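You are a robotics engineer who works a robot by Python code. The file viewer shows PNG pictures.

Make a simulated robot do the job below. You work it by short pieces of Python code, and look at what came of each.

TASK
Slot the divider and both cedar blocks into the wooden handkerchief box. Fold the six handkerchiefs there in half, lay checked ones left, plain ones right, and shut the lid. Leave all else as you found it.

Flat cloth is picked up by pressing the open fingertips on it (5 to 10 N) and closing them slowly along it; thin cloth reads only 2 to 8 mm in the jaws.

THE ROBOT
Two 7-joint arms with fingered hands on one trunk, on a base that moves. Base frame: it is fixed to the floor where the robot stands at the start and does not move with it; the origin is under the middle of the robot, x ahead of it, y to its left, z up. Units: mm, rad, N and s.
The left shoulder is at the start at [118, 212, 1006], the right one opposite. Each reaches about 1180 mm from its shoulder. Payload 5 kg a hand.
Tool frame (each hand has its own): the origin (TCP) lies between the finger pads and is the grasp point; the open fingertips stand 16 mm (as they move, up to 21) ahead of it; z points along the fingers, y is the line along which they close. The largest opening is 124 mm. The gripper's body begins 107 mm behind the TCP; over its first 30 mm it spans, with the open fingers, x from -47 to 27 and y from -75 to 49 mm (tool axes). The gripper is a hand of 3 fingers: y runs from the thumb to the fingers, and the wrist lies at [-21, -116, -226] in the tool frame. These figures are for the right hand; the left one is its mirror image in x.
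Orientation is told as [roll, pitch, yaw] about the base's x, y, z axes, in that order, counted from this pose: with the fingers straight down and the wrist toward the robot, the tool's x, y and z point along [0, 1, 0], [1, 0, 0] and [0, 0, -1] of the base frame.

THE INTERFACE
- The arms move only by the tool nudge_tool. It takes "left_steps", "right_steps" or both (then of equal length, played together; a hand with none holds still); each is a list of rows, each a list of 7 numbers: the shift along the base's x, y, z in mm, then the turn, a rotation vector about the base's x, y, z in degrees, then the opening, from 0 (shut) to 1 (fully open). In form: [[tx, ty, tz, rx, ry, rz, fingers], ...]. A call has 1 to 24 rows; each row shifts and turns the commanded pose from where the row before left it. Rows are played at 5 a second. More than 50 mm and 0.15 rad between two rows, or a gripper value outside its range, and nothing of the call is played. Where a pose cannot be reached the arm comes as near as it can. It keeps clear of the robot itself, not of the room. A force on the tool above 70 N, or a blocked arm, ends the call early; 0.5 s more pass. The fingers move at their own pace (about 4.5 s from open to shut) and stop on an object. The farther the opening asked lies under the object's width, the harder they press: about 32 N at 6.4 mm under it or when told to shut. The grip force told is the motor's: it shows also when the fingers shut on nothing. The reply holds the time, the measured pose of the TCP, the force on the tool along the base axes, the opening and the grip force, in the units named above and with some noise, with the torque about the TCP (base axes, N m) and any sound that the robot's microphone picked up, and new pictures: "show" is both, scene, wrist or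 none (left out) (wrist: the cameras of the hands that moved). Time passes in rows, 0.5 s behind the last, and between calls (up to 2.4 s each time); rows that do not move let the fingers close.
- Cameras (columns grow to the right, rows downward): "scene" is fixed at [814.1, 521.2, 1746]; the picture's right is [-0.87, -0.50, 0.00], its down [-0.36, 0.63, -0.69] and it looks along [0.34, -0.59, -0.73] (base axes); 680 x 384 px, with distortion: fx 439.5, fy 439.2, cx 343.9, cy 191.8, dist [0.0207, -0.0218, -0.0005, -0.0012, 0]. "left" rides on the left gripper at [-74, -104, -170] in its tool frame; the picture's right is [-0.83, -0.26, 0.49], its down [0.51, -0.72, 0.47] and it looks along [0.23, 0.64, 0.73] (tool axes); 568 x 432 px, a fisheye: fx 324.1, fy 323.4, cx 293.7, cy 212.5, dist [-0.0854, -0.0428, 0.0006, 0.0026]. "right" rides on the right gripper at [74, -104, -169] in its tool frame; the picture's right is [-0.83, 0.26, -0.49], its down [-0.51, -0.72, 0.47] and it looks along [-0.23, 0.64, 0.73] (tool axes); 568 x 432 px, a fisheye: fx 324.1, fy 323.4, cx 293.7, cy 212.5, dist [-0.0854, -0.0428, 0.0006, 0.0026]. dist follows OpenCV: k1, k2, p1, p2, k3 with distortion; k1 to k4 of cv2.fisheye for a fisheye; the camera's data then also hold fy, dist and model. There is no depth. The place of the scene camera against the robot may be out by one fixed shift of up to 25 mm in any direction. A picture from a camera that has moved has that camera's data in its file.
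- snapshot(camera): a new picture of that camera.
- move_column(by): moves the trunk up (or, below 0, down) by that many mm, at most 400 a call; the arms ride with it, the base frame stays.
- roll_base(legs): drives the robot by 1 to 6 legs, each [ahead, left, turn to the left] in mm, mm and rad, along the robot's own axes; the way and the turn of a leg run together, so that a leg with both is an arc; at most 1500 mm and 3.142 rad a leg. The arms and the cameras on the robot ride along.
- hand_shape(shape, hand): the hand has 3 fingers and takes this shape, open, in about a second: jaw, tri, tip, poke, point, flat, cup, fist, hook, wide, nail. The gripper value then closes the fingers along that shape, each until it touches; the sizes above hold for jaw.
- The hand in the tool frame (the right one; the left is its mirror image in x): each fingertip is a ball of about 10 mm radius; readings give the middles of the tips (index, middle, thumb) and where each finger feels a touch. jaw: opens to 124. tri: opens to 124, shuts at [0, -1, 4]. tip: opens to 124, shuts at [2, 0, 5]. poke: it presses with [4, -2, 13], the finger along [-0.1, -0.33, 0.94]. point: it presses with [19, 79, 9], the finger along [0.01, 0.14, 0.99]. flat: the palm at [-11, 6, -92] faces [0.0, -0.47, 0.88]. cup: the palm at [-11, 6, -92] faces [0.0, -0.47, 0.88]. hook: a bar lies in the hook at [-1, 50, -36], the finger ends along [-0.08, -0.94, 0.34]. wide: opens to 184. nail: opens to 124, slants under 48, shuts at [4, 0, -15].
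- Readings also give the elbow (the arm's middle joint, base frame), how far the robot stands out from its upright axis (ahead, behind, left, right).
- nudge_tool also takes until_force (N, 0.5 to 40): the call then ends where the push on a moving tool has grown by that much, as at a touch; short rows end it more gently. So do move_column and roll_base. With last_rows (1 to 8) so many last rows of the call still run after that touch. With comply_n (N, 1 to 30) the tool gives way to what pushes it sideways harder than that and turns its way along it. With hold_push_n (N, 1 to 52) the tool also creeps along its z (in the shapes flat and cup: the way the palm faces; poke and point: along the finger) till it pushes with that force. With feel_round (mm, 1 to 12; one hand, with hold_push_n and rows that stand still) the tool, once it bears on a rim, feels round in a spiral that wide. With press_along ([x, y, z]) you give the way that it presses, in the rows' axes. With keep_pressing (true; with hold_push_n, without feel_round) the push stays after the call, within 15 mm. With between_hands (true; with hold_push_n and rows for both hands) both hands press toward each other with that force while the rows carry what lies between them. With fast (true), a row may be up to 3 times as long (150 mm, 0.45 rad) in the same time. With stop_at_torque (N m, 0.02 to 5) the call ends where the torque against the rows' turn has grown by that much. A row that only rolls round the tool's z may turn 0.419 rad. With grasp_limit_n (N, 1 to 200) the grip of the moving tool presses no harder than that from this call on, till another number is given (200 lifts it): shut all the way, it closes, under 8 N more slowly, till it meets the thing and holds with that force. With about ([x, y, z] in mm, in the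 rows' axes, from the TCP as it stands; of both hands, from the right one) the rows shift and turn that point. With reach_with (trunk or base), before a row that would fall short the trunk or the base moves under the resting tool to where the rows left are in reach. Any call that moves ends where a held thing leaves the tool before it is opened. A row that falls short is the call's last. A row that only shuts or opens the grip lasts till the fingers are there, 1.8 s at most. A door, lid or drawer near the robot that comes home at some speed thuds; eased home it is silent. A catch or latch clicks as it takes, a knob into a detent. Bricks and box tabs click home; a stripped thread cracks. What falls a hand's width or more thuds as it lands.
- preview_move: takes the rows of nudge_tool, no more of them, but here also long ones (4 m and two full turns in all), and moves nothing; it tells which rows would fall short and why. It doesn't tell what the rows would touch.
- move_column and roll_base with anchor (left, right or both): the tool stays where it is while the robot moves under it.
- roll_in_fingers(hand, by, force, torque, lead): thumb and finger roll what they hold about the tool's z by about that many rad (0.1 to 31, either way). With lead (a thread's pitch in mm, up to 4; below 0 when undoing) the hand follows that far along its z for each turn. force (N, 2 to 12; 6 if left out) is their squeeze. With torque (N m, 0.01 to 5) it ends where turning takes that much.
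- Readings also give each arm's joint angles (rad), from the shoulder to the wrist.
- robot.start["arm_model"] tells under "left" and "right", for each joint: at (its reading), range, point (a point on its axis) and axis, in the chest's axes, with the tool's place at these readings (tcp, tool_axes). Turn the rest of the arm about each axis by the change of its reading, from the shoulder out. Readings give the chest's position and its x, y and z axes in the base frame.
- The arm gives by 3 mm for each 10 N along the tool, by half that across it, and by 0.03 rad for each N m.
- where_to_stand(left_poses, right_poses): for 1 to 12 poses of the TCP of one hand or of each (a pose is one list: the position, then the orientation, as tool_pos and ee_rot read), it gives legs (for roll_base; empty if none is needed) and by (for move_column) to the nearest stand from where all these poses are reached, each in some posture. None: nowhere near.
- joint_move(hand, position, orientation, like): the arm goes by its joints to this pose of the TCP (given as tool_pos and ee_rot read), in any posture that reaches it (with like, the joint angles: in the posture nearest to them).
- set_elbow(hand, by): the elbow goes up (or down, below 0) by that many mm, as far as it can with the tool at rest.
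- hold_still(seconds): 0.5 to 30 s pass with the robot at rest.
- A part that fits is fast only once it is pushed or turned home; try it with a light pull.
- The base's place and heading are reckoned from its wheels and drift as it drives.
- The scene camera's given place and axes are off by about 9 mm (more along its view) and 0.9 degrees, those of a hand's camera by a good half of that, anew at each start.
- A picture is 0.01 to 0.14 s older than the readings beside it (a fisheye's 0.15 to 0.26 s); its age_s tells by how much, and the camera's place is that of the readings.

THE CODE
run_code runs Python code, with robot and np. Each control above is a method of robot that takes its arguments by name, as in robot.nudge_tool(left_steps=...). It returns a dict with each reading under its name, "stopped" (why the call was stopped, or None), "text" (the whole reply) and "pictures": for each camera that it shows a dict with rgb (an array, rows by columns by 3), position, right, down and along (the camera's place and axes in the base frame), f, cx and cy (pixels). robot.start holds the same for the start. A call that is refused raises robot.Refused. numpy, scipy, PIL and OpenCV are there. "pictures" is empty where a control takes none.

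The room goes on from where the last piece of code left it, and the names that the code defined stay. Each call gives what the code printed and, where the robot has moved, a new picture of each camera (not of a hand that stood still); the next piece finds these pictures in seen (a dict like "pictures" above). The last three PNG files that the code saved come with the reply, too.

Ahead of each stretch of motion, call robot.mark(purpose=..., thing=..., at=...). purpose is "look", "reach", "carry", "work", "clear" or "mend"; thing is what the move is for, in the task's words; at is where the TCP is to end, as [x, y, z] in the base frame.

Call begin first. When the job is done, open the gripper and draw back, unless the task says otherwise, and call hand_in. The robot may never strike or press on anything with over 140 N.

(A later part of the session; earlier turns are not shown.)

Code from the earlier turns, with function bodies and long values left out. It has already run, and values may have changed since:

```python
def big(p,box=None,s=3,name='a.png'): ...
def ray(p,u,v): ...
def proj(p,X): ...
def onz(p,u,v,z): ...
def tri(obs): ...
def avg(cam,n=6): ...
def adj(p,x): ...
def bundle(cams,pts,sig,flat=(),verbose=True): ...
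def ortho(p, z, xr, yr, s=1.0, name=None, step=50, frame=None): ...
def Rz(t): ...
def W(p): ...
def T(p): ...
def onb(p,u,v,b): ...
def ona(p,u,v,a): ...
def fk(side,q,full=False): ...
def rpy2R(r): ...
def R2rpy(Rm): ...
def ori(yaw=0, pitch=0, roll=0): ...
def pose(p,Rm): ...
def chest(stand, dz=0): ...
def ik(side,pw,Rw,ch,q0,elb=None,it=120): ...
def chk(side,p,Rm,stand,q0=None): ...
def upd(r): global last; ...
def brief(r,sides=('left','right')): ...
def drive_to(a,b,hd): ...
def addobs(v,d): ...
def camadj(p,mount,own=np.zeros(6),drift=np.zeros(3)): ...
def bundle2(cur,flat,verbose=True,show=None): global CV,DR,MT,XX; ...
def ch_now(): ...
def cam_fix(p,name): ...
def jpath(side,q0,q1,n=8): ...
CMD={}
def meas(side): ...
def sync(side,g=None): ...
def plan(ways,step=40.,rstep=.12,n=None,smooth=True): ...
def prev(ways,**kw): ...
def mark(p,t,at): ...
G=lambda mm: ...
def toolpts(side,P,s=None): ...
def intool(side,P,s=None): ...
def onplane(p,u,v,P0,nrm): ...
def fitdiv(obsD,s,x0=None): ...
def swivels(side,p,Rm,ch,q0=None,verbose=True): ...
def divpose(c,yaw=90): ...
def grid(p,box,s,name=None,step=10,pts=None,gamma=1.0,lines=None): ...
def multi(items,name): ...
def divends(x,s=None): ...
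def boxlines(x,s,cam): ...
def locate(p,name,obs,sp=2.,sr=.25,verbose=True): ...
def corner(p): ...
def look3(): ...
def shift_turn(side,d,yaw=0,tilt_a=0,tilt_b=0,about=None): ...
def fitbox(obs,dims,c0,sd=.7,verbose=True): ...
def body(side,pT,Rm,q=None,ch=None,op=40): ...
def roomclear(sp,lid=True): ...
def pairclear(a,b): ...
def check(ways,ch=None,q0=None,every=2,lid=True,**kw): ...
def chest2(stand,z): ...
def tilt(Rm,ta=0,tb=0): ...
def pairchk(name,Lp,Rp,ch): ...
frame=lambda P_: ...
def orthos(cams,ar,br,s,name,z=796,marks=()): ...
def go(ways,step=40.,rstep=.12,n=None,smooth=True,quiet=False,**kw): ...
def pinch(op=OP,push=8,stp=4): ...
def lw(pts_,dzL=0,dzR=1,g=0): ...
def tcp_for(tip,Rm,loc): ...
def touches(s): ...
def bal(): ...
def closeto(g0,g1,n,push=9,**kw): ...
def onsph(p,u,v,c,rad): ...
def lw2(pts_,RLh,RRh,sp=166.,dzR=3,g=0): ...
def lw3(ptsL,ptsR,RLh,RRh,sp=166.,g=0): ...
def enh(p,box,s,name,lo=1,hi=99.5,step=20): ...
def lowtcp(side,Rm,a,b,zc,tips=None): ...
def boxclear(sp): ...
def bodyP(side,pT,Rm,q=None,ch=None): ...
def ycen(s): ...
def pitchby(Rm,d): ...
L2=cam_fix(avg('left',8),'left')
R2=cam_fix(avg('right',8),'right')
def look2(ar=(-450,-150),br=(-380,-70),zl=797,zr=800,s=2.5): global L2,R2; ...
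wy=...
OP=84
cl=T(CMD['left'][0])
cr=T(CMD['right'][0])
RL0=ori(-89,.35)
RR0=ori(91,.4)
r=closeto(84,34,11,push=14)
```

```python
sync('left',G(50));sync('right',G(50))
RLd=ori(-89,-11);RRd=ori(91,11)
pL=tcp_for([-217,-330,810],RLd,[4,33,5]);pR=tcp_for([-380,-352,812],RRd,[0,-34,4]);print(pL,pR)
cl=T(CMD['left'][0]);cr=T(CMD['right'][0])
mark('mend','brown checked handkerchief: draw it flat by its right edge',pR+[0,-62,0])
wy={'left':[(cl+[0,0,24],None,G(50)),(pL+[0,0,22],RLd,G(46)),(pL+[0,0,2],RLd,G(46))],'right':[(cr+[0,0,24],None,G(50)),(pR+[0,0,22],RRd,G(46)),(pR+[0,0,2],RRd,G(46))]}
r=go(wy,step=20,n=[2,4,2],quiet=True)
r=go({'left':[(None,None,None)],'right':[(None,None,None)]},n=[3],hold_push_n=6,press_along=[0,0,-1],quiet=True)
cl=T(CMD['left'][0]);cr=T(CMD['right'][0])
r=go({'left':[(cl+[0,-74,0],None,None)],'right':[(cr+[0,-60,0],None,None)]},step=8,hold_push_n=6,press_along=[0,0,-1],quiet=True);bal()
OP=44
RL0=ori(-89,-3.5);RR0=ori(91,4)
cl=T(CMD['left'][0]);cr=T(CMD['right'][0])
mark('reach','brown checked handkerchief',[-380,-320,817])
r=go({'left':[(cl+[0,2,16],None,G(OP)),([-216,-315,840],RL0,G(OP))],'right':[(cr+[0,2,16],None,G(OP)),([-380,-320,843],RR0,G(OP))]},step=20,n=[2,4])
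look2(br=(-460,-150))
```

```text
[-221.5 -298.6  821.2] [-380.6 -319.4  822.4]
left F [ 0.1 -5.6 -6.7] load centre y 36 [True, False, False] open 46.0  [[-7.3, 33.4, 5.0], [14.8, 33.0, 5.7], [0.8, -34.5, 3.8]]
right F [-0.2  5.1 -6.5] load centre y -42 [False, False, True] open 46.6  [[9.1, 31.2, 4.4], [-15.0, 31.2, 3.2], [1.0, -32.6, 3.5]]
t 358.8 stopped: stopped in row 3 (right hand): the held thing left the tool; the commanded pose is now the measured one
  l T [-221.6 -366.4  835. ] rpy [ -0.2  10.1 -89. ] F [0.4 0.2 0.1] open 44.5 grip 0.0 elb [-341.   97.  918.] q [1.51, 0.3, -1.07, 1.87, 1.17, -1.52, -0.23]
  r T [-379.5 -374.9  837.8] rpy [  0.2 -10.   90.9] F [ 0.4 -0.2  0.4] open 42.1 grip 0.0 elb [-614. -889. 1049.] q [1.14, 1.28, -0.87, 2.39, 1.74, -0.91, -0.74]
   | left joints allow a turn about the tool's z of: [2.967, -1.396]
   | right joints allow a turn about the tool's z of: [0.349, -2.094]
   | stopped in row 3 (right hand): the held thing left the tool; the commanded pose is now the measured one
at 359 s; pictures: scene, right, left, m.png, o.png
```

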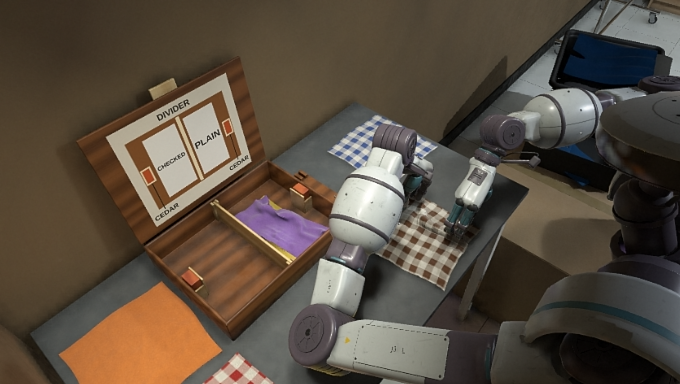

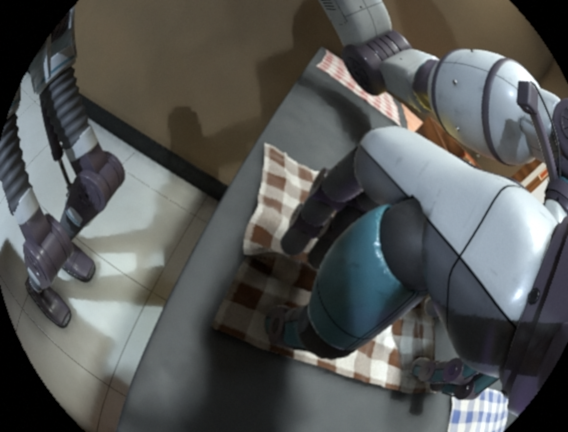

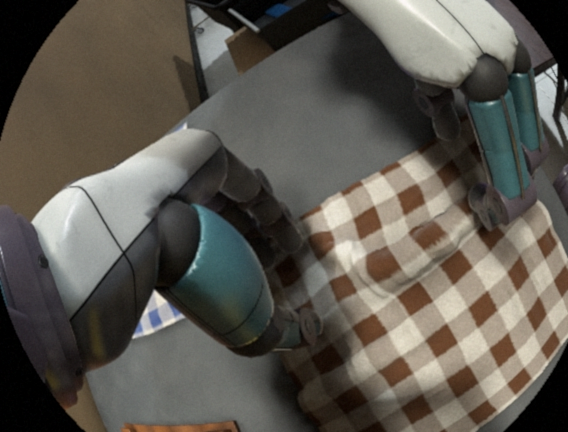

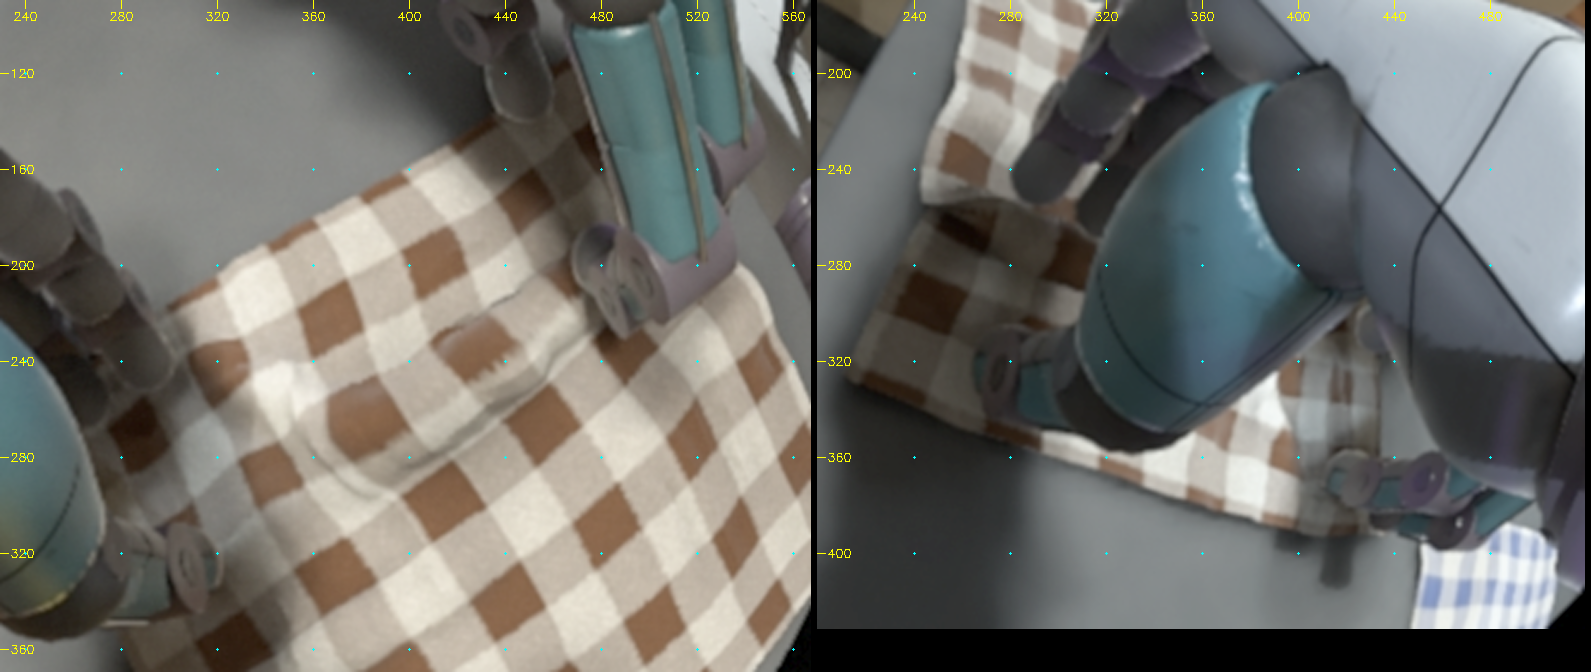

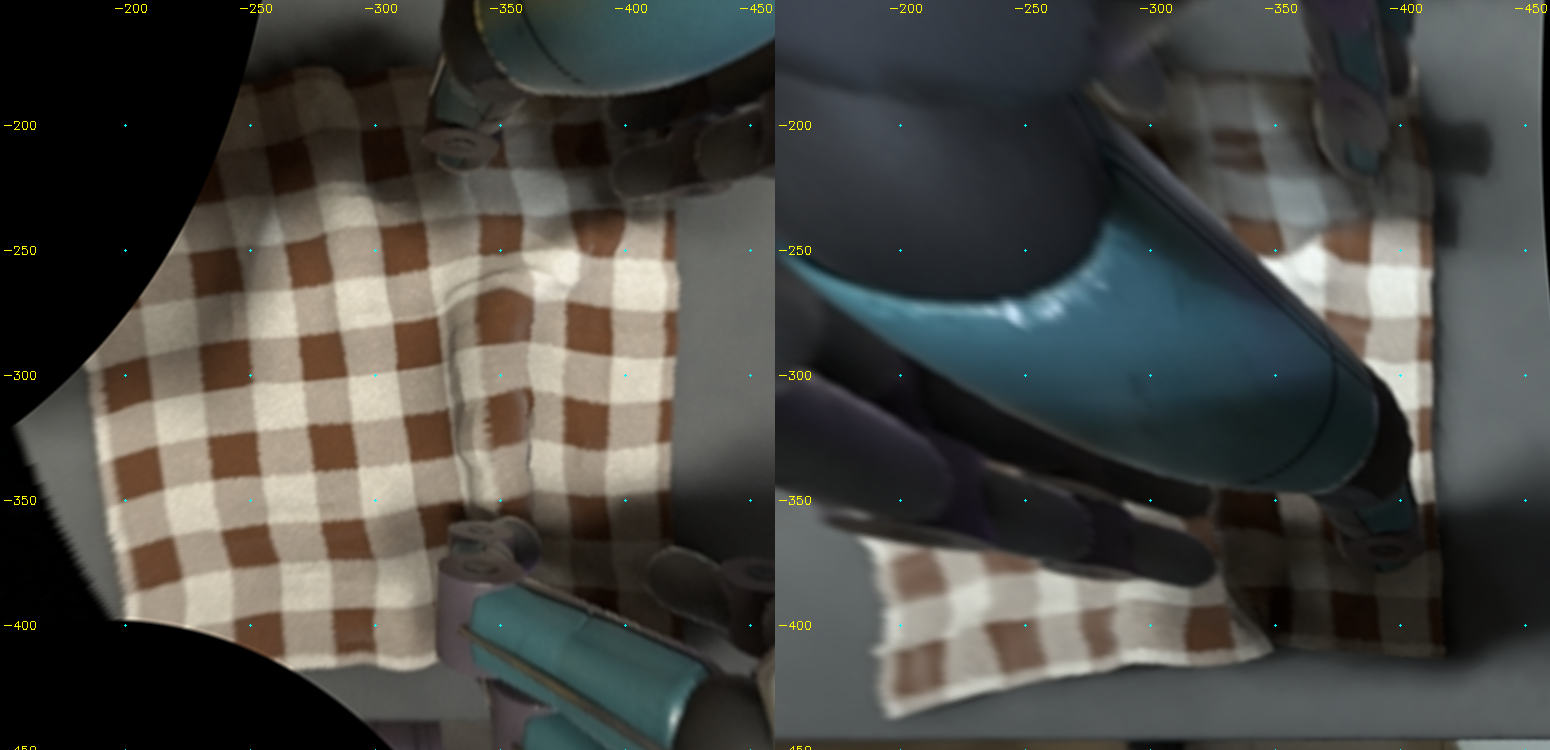

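```python
L3=cam_fix(avg('left',16),'left');R3=cam_fix(avg('right',16),'right')
multi([(L3,(330,170,510,320),4.5,dict(step=20,gamma=.8)),(R3,(200,200,340,350),4.5,dict(step=20,gamma=.6))],'m.png')
ch=ch_now()
RLp=ori(-89,-8);RRp=ori(91,8)
for a1,a2 in[(-290,-365),(-285,-375),(-300,-360)]:
    pLp=tcp_for([a1,-305,808],RLp,[4,12,5]);pRp=tcp_for([a2,-392,811],RRp,[0,-12,4])
    pairchk('%d %d'%(a1,a2),(pLp,RLp),(pRp,RRp),ch)
```

```text
-290 -365 | gap | 24 | l q[1.7, 0.6, -1.4, 2.1, 1.3, -1.2, -0.1] elb[-353, 222, 996] n18 {} | r q[1.4, 1.3, -1.1, 2.3, 1.7, -0.9, -0.8] elb[-594, -887, 1070] n21 {}
-285 -375 | gap | 38 | l q[1.7, 0.6, -1.4, 2.1, 1.3, -1.2, -0.1] elb[-352, 221, 997] n19 {} | r q[1.4, 1.3, -1.1, 2.4, 1.7, -0.8, -0.8] elb[-600, -890, 1074] n21 {}
-300 -360 | gap | 10 | l q[1.7, 0.6, -1.4, 2.1, 1.3, -1.2, -0.1] elb[-355, 223, 995] n18 {} | r q[1.4, 1.3, -1.1, 2.3, 1.7, -0.9, -0.8] elb[-591, -886, 1068] n21 {}
at 359 s; pictures: m.png
```

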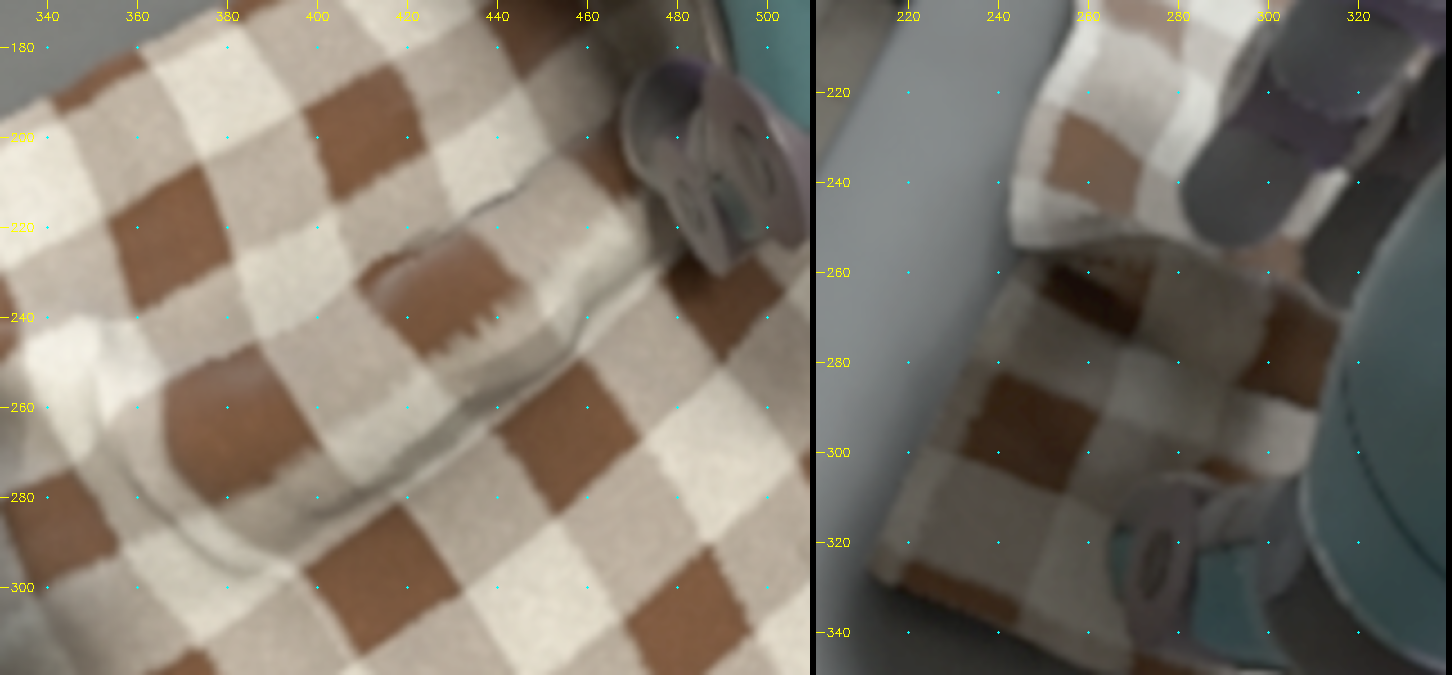

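```python
RLp=ori(-80,-8);RRp=ori(91,9)
pLp=tcp_for([-368,-240,810],RLp,[-8,32,5]);pRp=tcp_for([-372,-398,812],RRp,[0,-32,4]);print(pLp,pRp)
sync('left',G(44));sync('right',G(44));cl=T(CMD['left'][0]);cr=T(CMD['right'][0])
wy={'left':[([-240,-270,855],ori(-85,-8),G(46)),([-320,-205,855],RLp,G(46)),(pLp+[0,0,20],RLp,G(46)),(pLp+[0,0,2],RLp,G(46))],'right':[(cr,None,G(46)),(cr+[4,4,0],RRp,G(46)),(pRp+[0,0,16],RRp,G(46)),(pRp+[0,0,2],RRp,G(46))]}
check(wy,step=30,every=2);_=prev(wy,step=30)
```

```text
[-365.5 -208.1  819.4] [-372.5 -367.   821. ]
0 (85, 7, 7) l e0 elb[-349, 123, 918] {} | r e0 elb[-613, -888, 1050] {}
2 (88, 2, 7) l e0 elb[-368, 169, 919] {} | r e0 elb[-613, -888, 1050] {}
4 (90, 1, 1) l e0 elb[-394, 213, 919] {} | r e0 elb[-612, -887, 1049] {}
6 (62, 1, 1) l e0 elb[-428, 256, 918] {} | r e0 elb[-608, -885, 1045] {}
8 (28, 1, 1) l e0 elb[-448, 270, 911] {} | r e0 elb[-602, -882, 1040] {}
10 (20, 1, 1) l e0 elb[-467, 275, 898] {'table': (38, 17)} | r e0 elb[-602, -880, 1033] {}
11 rows; every row is in reach
left fingertips at the last pose, as now bent (base frame): [[922.0, -99.0, 812.0], [945.0, -99.0, 812.0], [931.0, -35.0, 822.0]]
right fingertips at the last pose, as now bent (base frame): [[890.0, -190.0, 823.0], [915.0, -194.0, 823.0], [888.0, -254.0, 813.0]]
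at 359 s; pictures: scene
```

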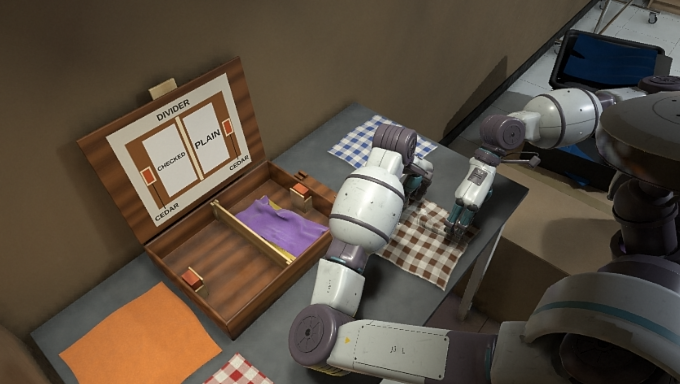

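```python
pLp=pLp+[0,18,0]
wy['left']=[([-240,-270,855],ori(-85,-8),G(46)),([-320,-195,855],RLp,G(46)),(pLp+[0,0,20],RLp,G(46)),(pLp+[0,0,2],RLp,G(46))]
mark('mend','brown checked handkerchief: pull the ruck out',pRp+[0,-28,0])
r=go(wy,step=30,quiet=True)
r=go({'left':[(None,None,None)],'right':[(None,None,None)]},n=[3],hold_push_n=8,press_along=[0,0,-1],quiet=True)
cl=T(CMD['left'][0]);cr=T(CMD['right'][0])
r=go({'left':[(cl,None,None)],'right':[(cr+[0,-30,0],None,None)]},step=6,hold_push_n=8,press_along=[0,0,-1],quiet=True);bal()
look2(br=(-460,-150))
```

```text
left F [ 1.2 -0.8 -8.7] load centre y 32 [True, False, False] open 45.2  [[-9.0, 32.2, 4.3], [15.4, 33.2, 5.2], [0.5, -34.3, 3.5]]
right F [-0.4  6.2 -7.9] load centre y -47 [False, False, True] open 46.6  [[9.3, 33.2, 5.7], [-16.0, 33.1, 5.1], [1.2, -31.6, 3.1]]
at 366 s; pictures: scene, right, left, m.png, o.png
```

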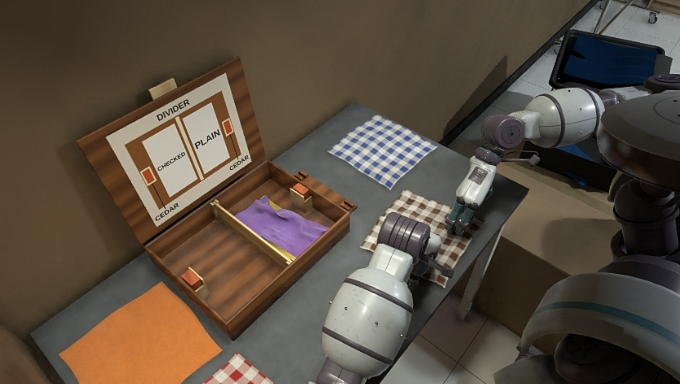

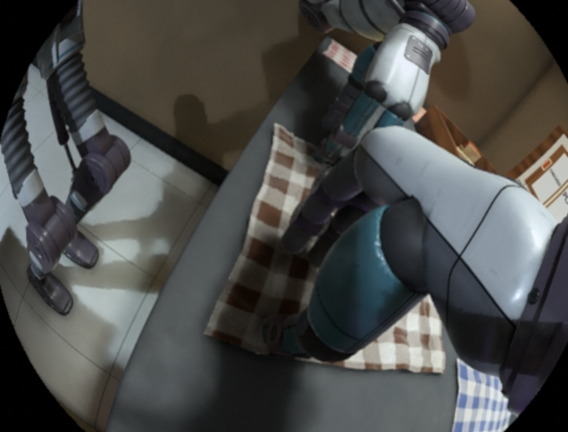

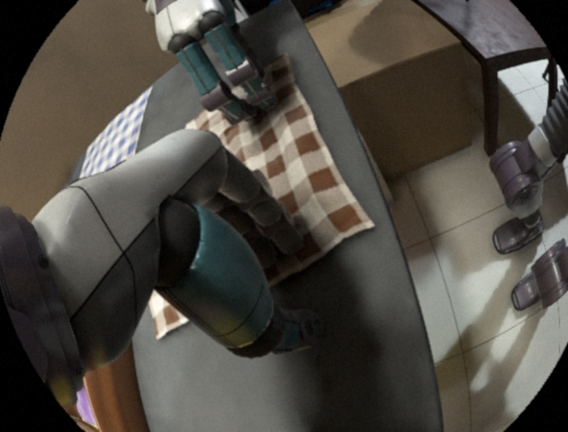

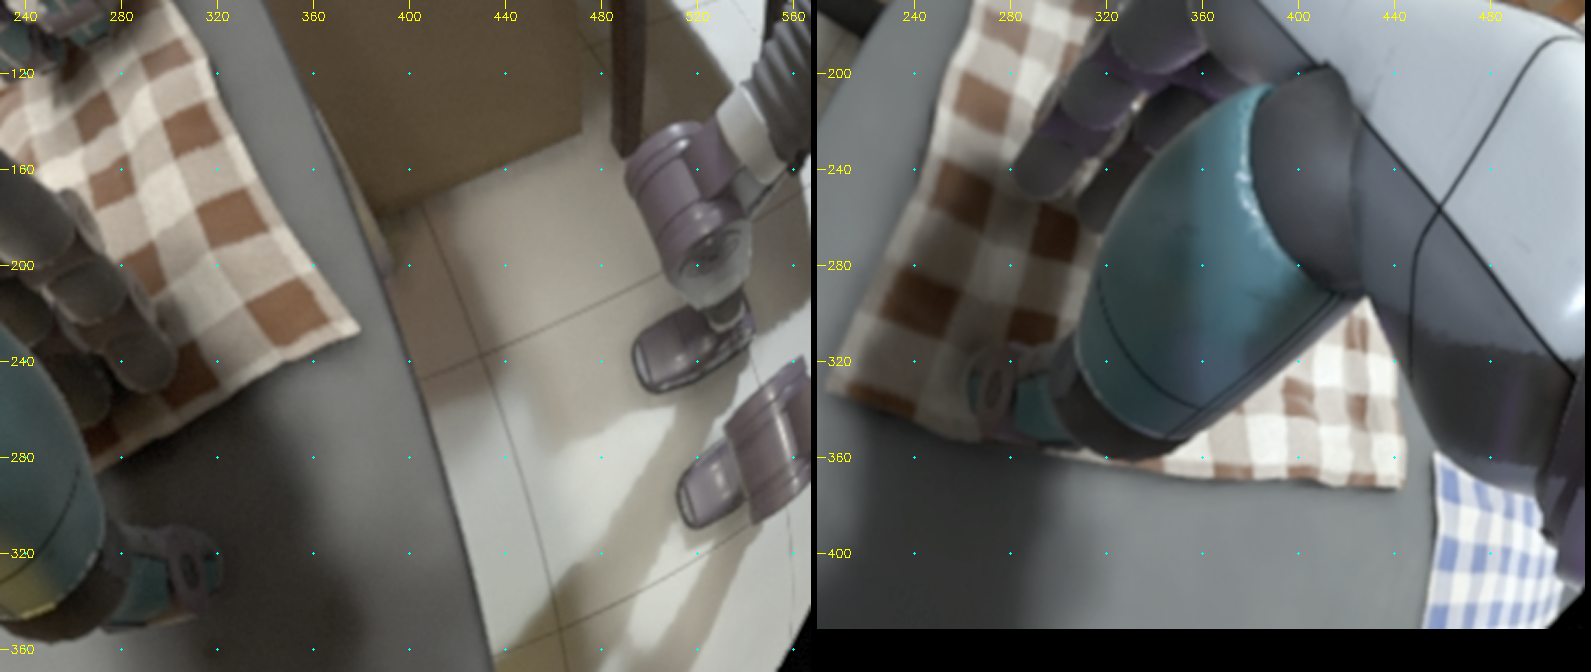

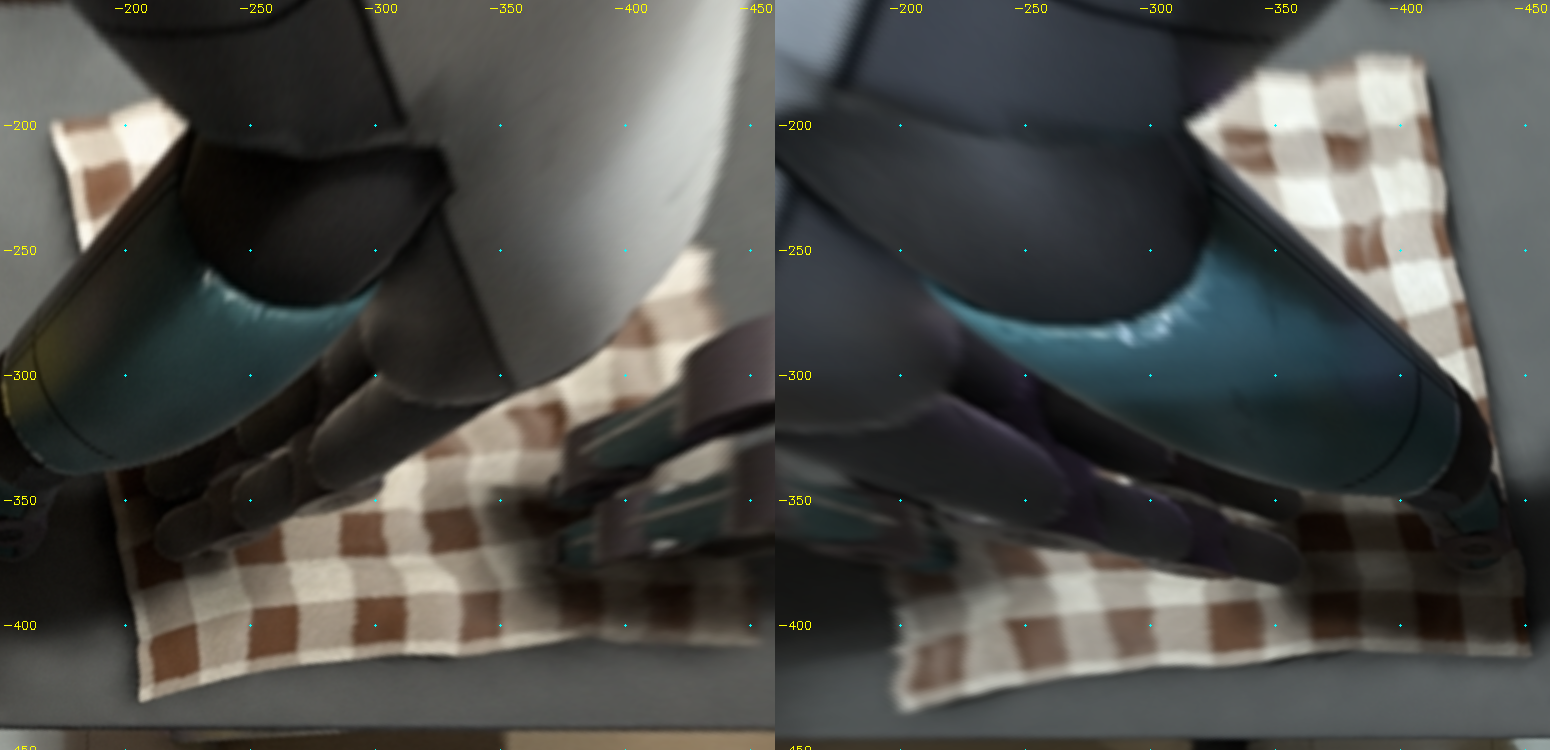

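```python
OP=46;yw=8
RL0=ori(-90+yw,4);RR0=ori(90+yw,-3.3)
cl=T(CMD['left'][0]);cr=T(CMD['right'][0])
mark('reach','brown checked handkerchief',[-379,-306,817])
wy={'left':[(cl+[0,0,20],None,G(OP)),([-270,-215,850],ori(-82,0),G(OP)),([-222,-288,845],RL0,G(OP))],'right':[(cr+[0,0,20],None,G(OP)),([-378,-385,848],ori(94,3),G(OP)),([-379,-308,848],RR0,G(OP))]}
check(wy,step=28,every=2)
r=go(wy,step=28)
look2(br=(-460,-150))
```

```text
0 (67, 1, 1) l e0 elb[-474, 289, 907] {} | r e0 elb[-624, -893, 1062] {}
2 (70, 1, 1) l e0 elb[-468, 287, 910] {} | r e0 elb[-610, -888, 1054] {}
4 (92, 1, 1) l e0 elb[-451, 268, 907] {} | r e0 elb[-592, -879, 1042] {}
6 (96, 2, 7) l e0 elb[-432, 240, 899] {'table': (39, 17)} | r e0 elb[-555, -856, 1013] {}
8 (82, 11, 7) l e0 elb[-413, 204, 890] {'table': (30, 17)} | r e0 elb[-496, -810, 978] {}
t 368.5 stopped: None
  l T [-221.9 -289.   843.4] rpy [  0.2  -3.6 -82.2] F [ 0.5  0.1 -0.3] open 45.6 grip 0.1 elb [-412.  202.  889.] q [1.35, 0.52, -0.9, 2.04, 1.22, -1.33, -0.26]
  r T [-378.8 -309.1  847.1] rpy [ 0.1  3.2 98. ] F [ 0.  -0.2  0.5] open 47.9 grip 0.1 elb [-496. -812.  978.] q [1.35, 0.96, -0.97, 2.41, 1.48, -1.29, -0.43]
   | left joints allow a turn about the tool's z of: [3.142, -1.222]
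   | right joints allow a turn about the tool's z of: [0.349, -1.92]
at 369 s; pictures: scene, right, left, m.png, o.png
```

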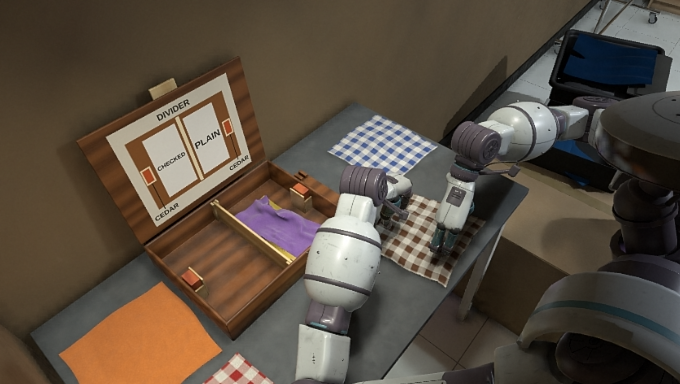

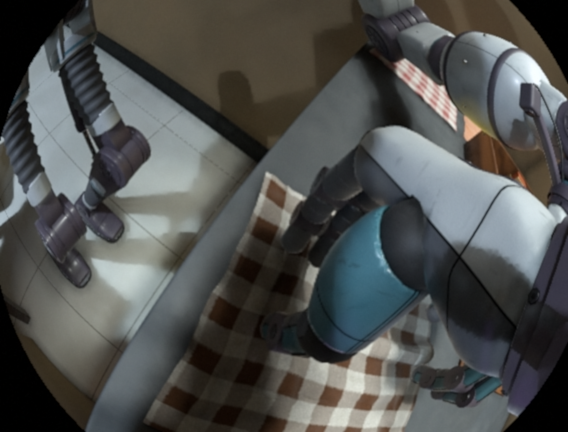

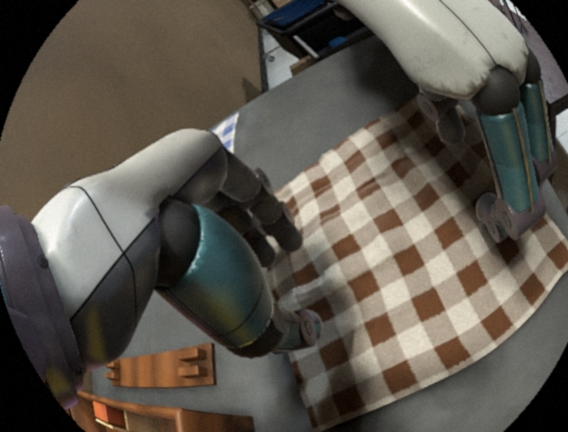

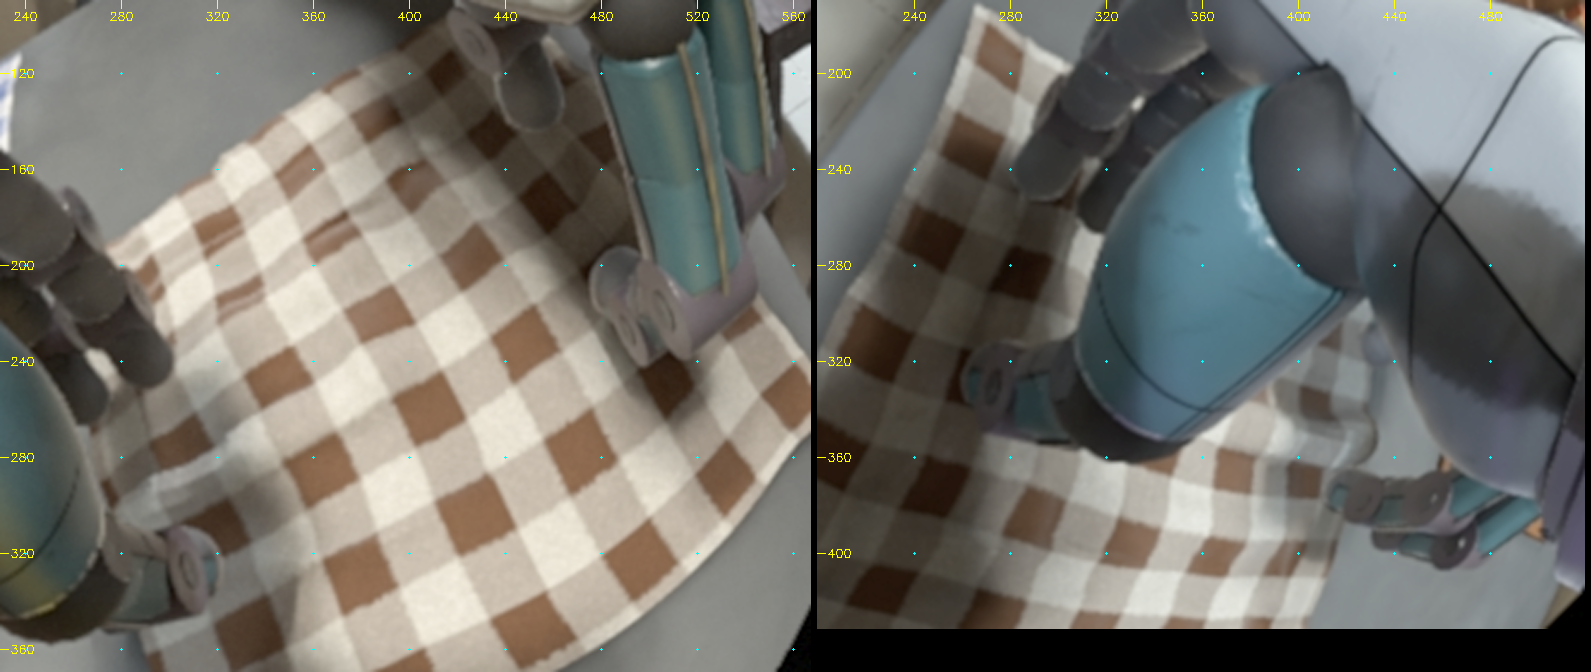

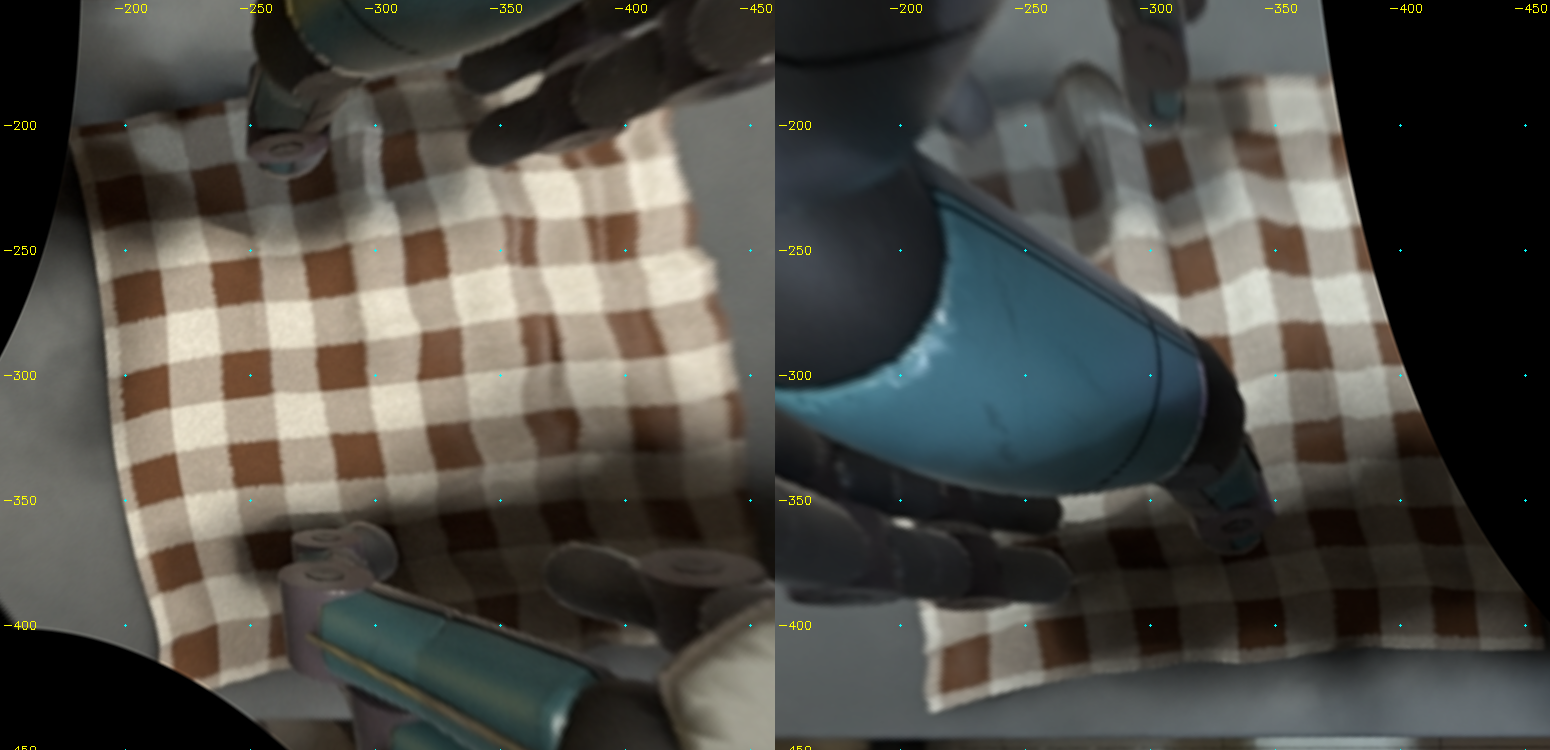

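```python
r=upd(robot.set_elbow(hand='left',by=90));brief(r,['left'])
RL0=ori(-80,4);RR0=ori(97,-3.3)
pL=tcp_for([-234,-259,799.5],RL0,[-3,-38,16]);pR=tcp_for([-382,-285,803],RR0,[3,33.5,16]);print(pL,pR)
mark('work','brown checked handkerchief: push up a ridge on its midline',pR+[4,-42,0])
r=go({'left':[(pL,RL0,G(OP))],'right':[(pR,RR0,G(OP))]},step=12,quiet=True)
r=go({'left':[(None,None,None)],'right':[(None,None,None)]},n=[3],hold_push_n=7,press_along=[0,0,-1],quiet=True);bal()
cl=T(CMD['left'][0]);cr=T(CMD['right'][0])
r=go({'left':[(cl+[5,-30,0],None,None)],'right':[(cr+[4,-32,0],None,None)]},step=5,hold_push_n=7,press_along=[0,0,-1]);bal()
look2(br=(-460,-150))
```

```text
t 369.8 stopped: None
  l T [-222.  -288.2  844. ] rpy [  0.1  -3.9 -82.2] F [ 0.5  0.1 -0.2] open 45.6 grip 0.1 elb [-384.  246.  972.] q [1.57, 0.64, -1.17, 2.04, 1.32, -1.1, -0.19]
[-224.7 -294.7  818.1] [-375.1 -316.9  820.9]
left F [ 1.5  0.  -6.7] load centre y -33 [False, False, True] open 46.2  [[-9.1, 33.2, 4.4], [15.4, 33.2, 5.2], [1.0, -32.6, 2.2]]
right F [-0.8 -0.5 -7.6] load centre y 29 [True, False, False] open 46.3  [[8.2, 30.8, 5.1], [-15.9, 32.5, 4.8], [-0.2, -35.1, 3.1]]
t 373.7 stopped: None
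  l T [-220.2 -326.2  815.7] rpy [  0.   -3.8 -79.8] F [ 0.6 -4.4  8.1] open 44.0 grip 0.0 elb [-374.  213.  949.] q [1.54, 0.56, -1.2, 2.0, 1.21, -1.09, -0.12]
  r T [-371.9 -349.8  817.9] rpy [ 0.1  2.8 97. ] F [-0.7  1.8  4.6] open 46.2 grip 0.0 elb [-540. -841.  991.] q [1.27, 1.06, -0.95, 2.38, 1.5, -1.22, -0.55]
   | left_touch: [-, -, [-6.2, -35.8, 15.7]]
   | right_touch: [-, [-10.2, 31.0, 15.6], -]
   | left joints allow a turn about the tool's z of: [3.142, -1.222]
   | right joints allow a turn about the tool's z of: [0.349, -2.094]
left F [-0.2  4.9 -7.8] load centre y -37 [False, False, True] open 44.0  [[-8.2, 31.7, 5.1], [15.6, 33.2, 4.2], [-1.4, -30.9, 2.8]]
right F [ 0.5  1.6 -4.7] load centre y 17 [False, True, False] open 46.2  [[7.7, 27.3, 5.0], [-15.5, 32.5, 4.7], [-0.2, -35.1, 3.1]]
at 374 s; pictures: scene, right, left, m.png, o.png
```

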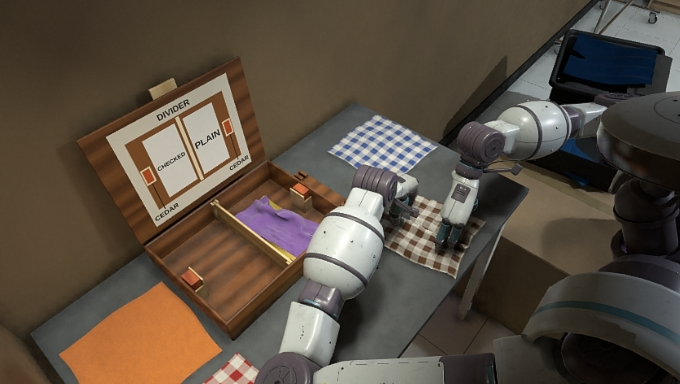

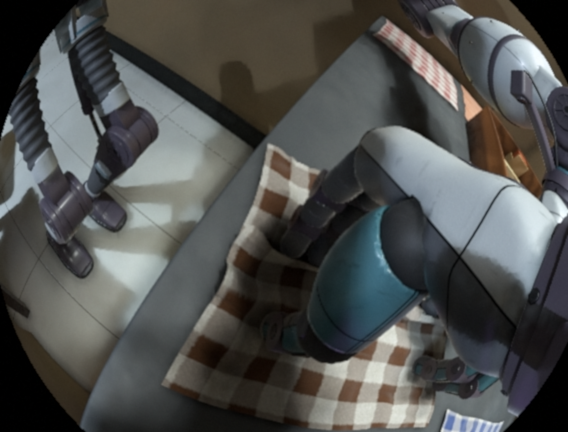

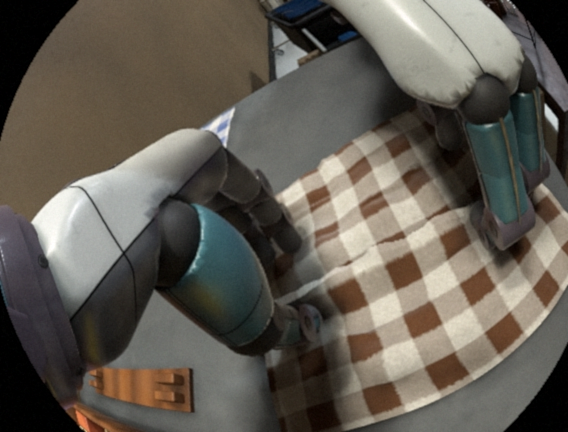

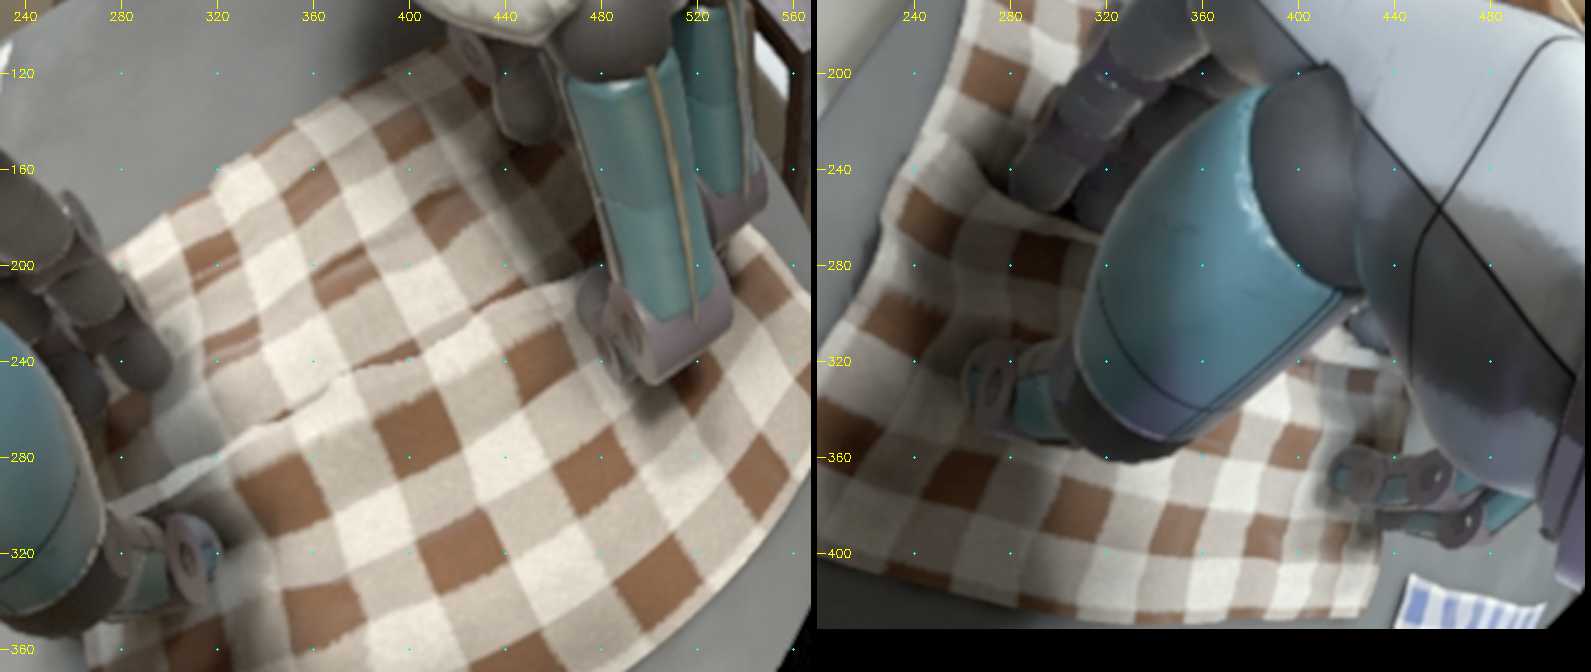

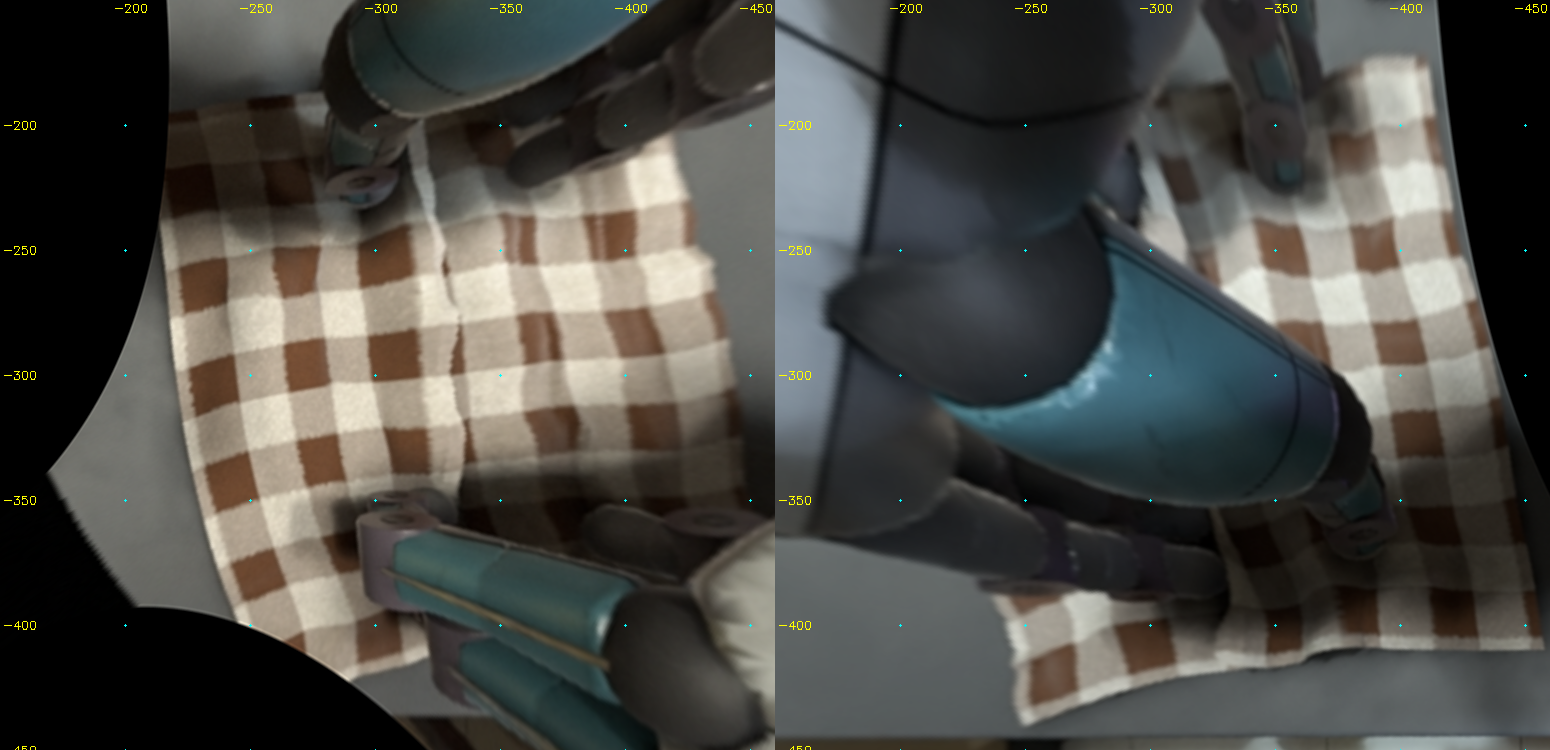

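```python
cl=T(CMD['left'][0]);cr=T(CMD['right'][0])
r=go({'left':[(cl+[2,-12,0],None,None)],'right':[(cr+[1.5,-14,0],None,None)]},step=5,hold_push_n=7,press_along=[0,0,-1]);bal()
look2(br=(-460,-150))
multi([(L2,(260,150,520,360),3.4,dict(step=20,gamma=.8)),(R2,(210,190,470,400),3,dict(step=20,gamma=.6))],'m.png')
```

```text
t 374.8 stopped: None
  l T [-218.8 -336.3  816.3] rpy [  0.   -3.4 -79.7] F [-1.4 -0.3  9.3] open 49.6 grip 0.1 elb [-368.  203.  948.] q [1.54, 0.54, -1.2, 1.99, 1.2, -1.1, -0.1]
  r T [-370.5 -362.1  819.3] rpy [ 0.1  2.5 96.9] F [0.1 4.6 7.2] open 49.4 grip 0.1 elb [-549. -849. 1000.] q [1.26, 1.09, -0.94, 2.37, 1.53, -1.2, -0.59]
   | left_touch: [-, -, [-6.0, -45.6, 15.9]]
   | right_touch: [[13.1, 40.9, 16.8], -, -]
   | left joints allow a turn about the tool's z of: [3.142, -1.222]
   | right joints allow a turn about the tool's z of: [0.524, -2.094]
left F [-1.4  0.6 -9.3] load centre y -39 [False, False, True] open 49.6  [[-8.2, 31.7, 5.1], [15.6, 33.2, 4.2], [0.6, -39.1, 3.9]]
right F [-0.7  4.2 -7.4] load centre y 36 [True, False, False] open 49.4  [[7.7, 39.3, 6.4], [-14.8, 32.8, 5.2], [-0.2, -35.1, 3.1]]
at 375 s; pictures: scene, right, left, o.png, m.png
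```

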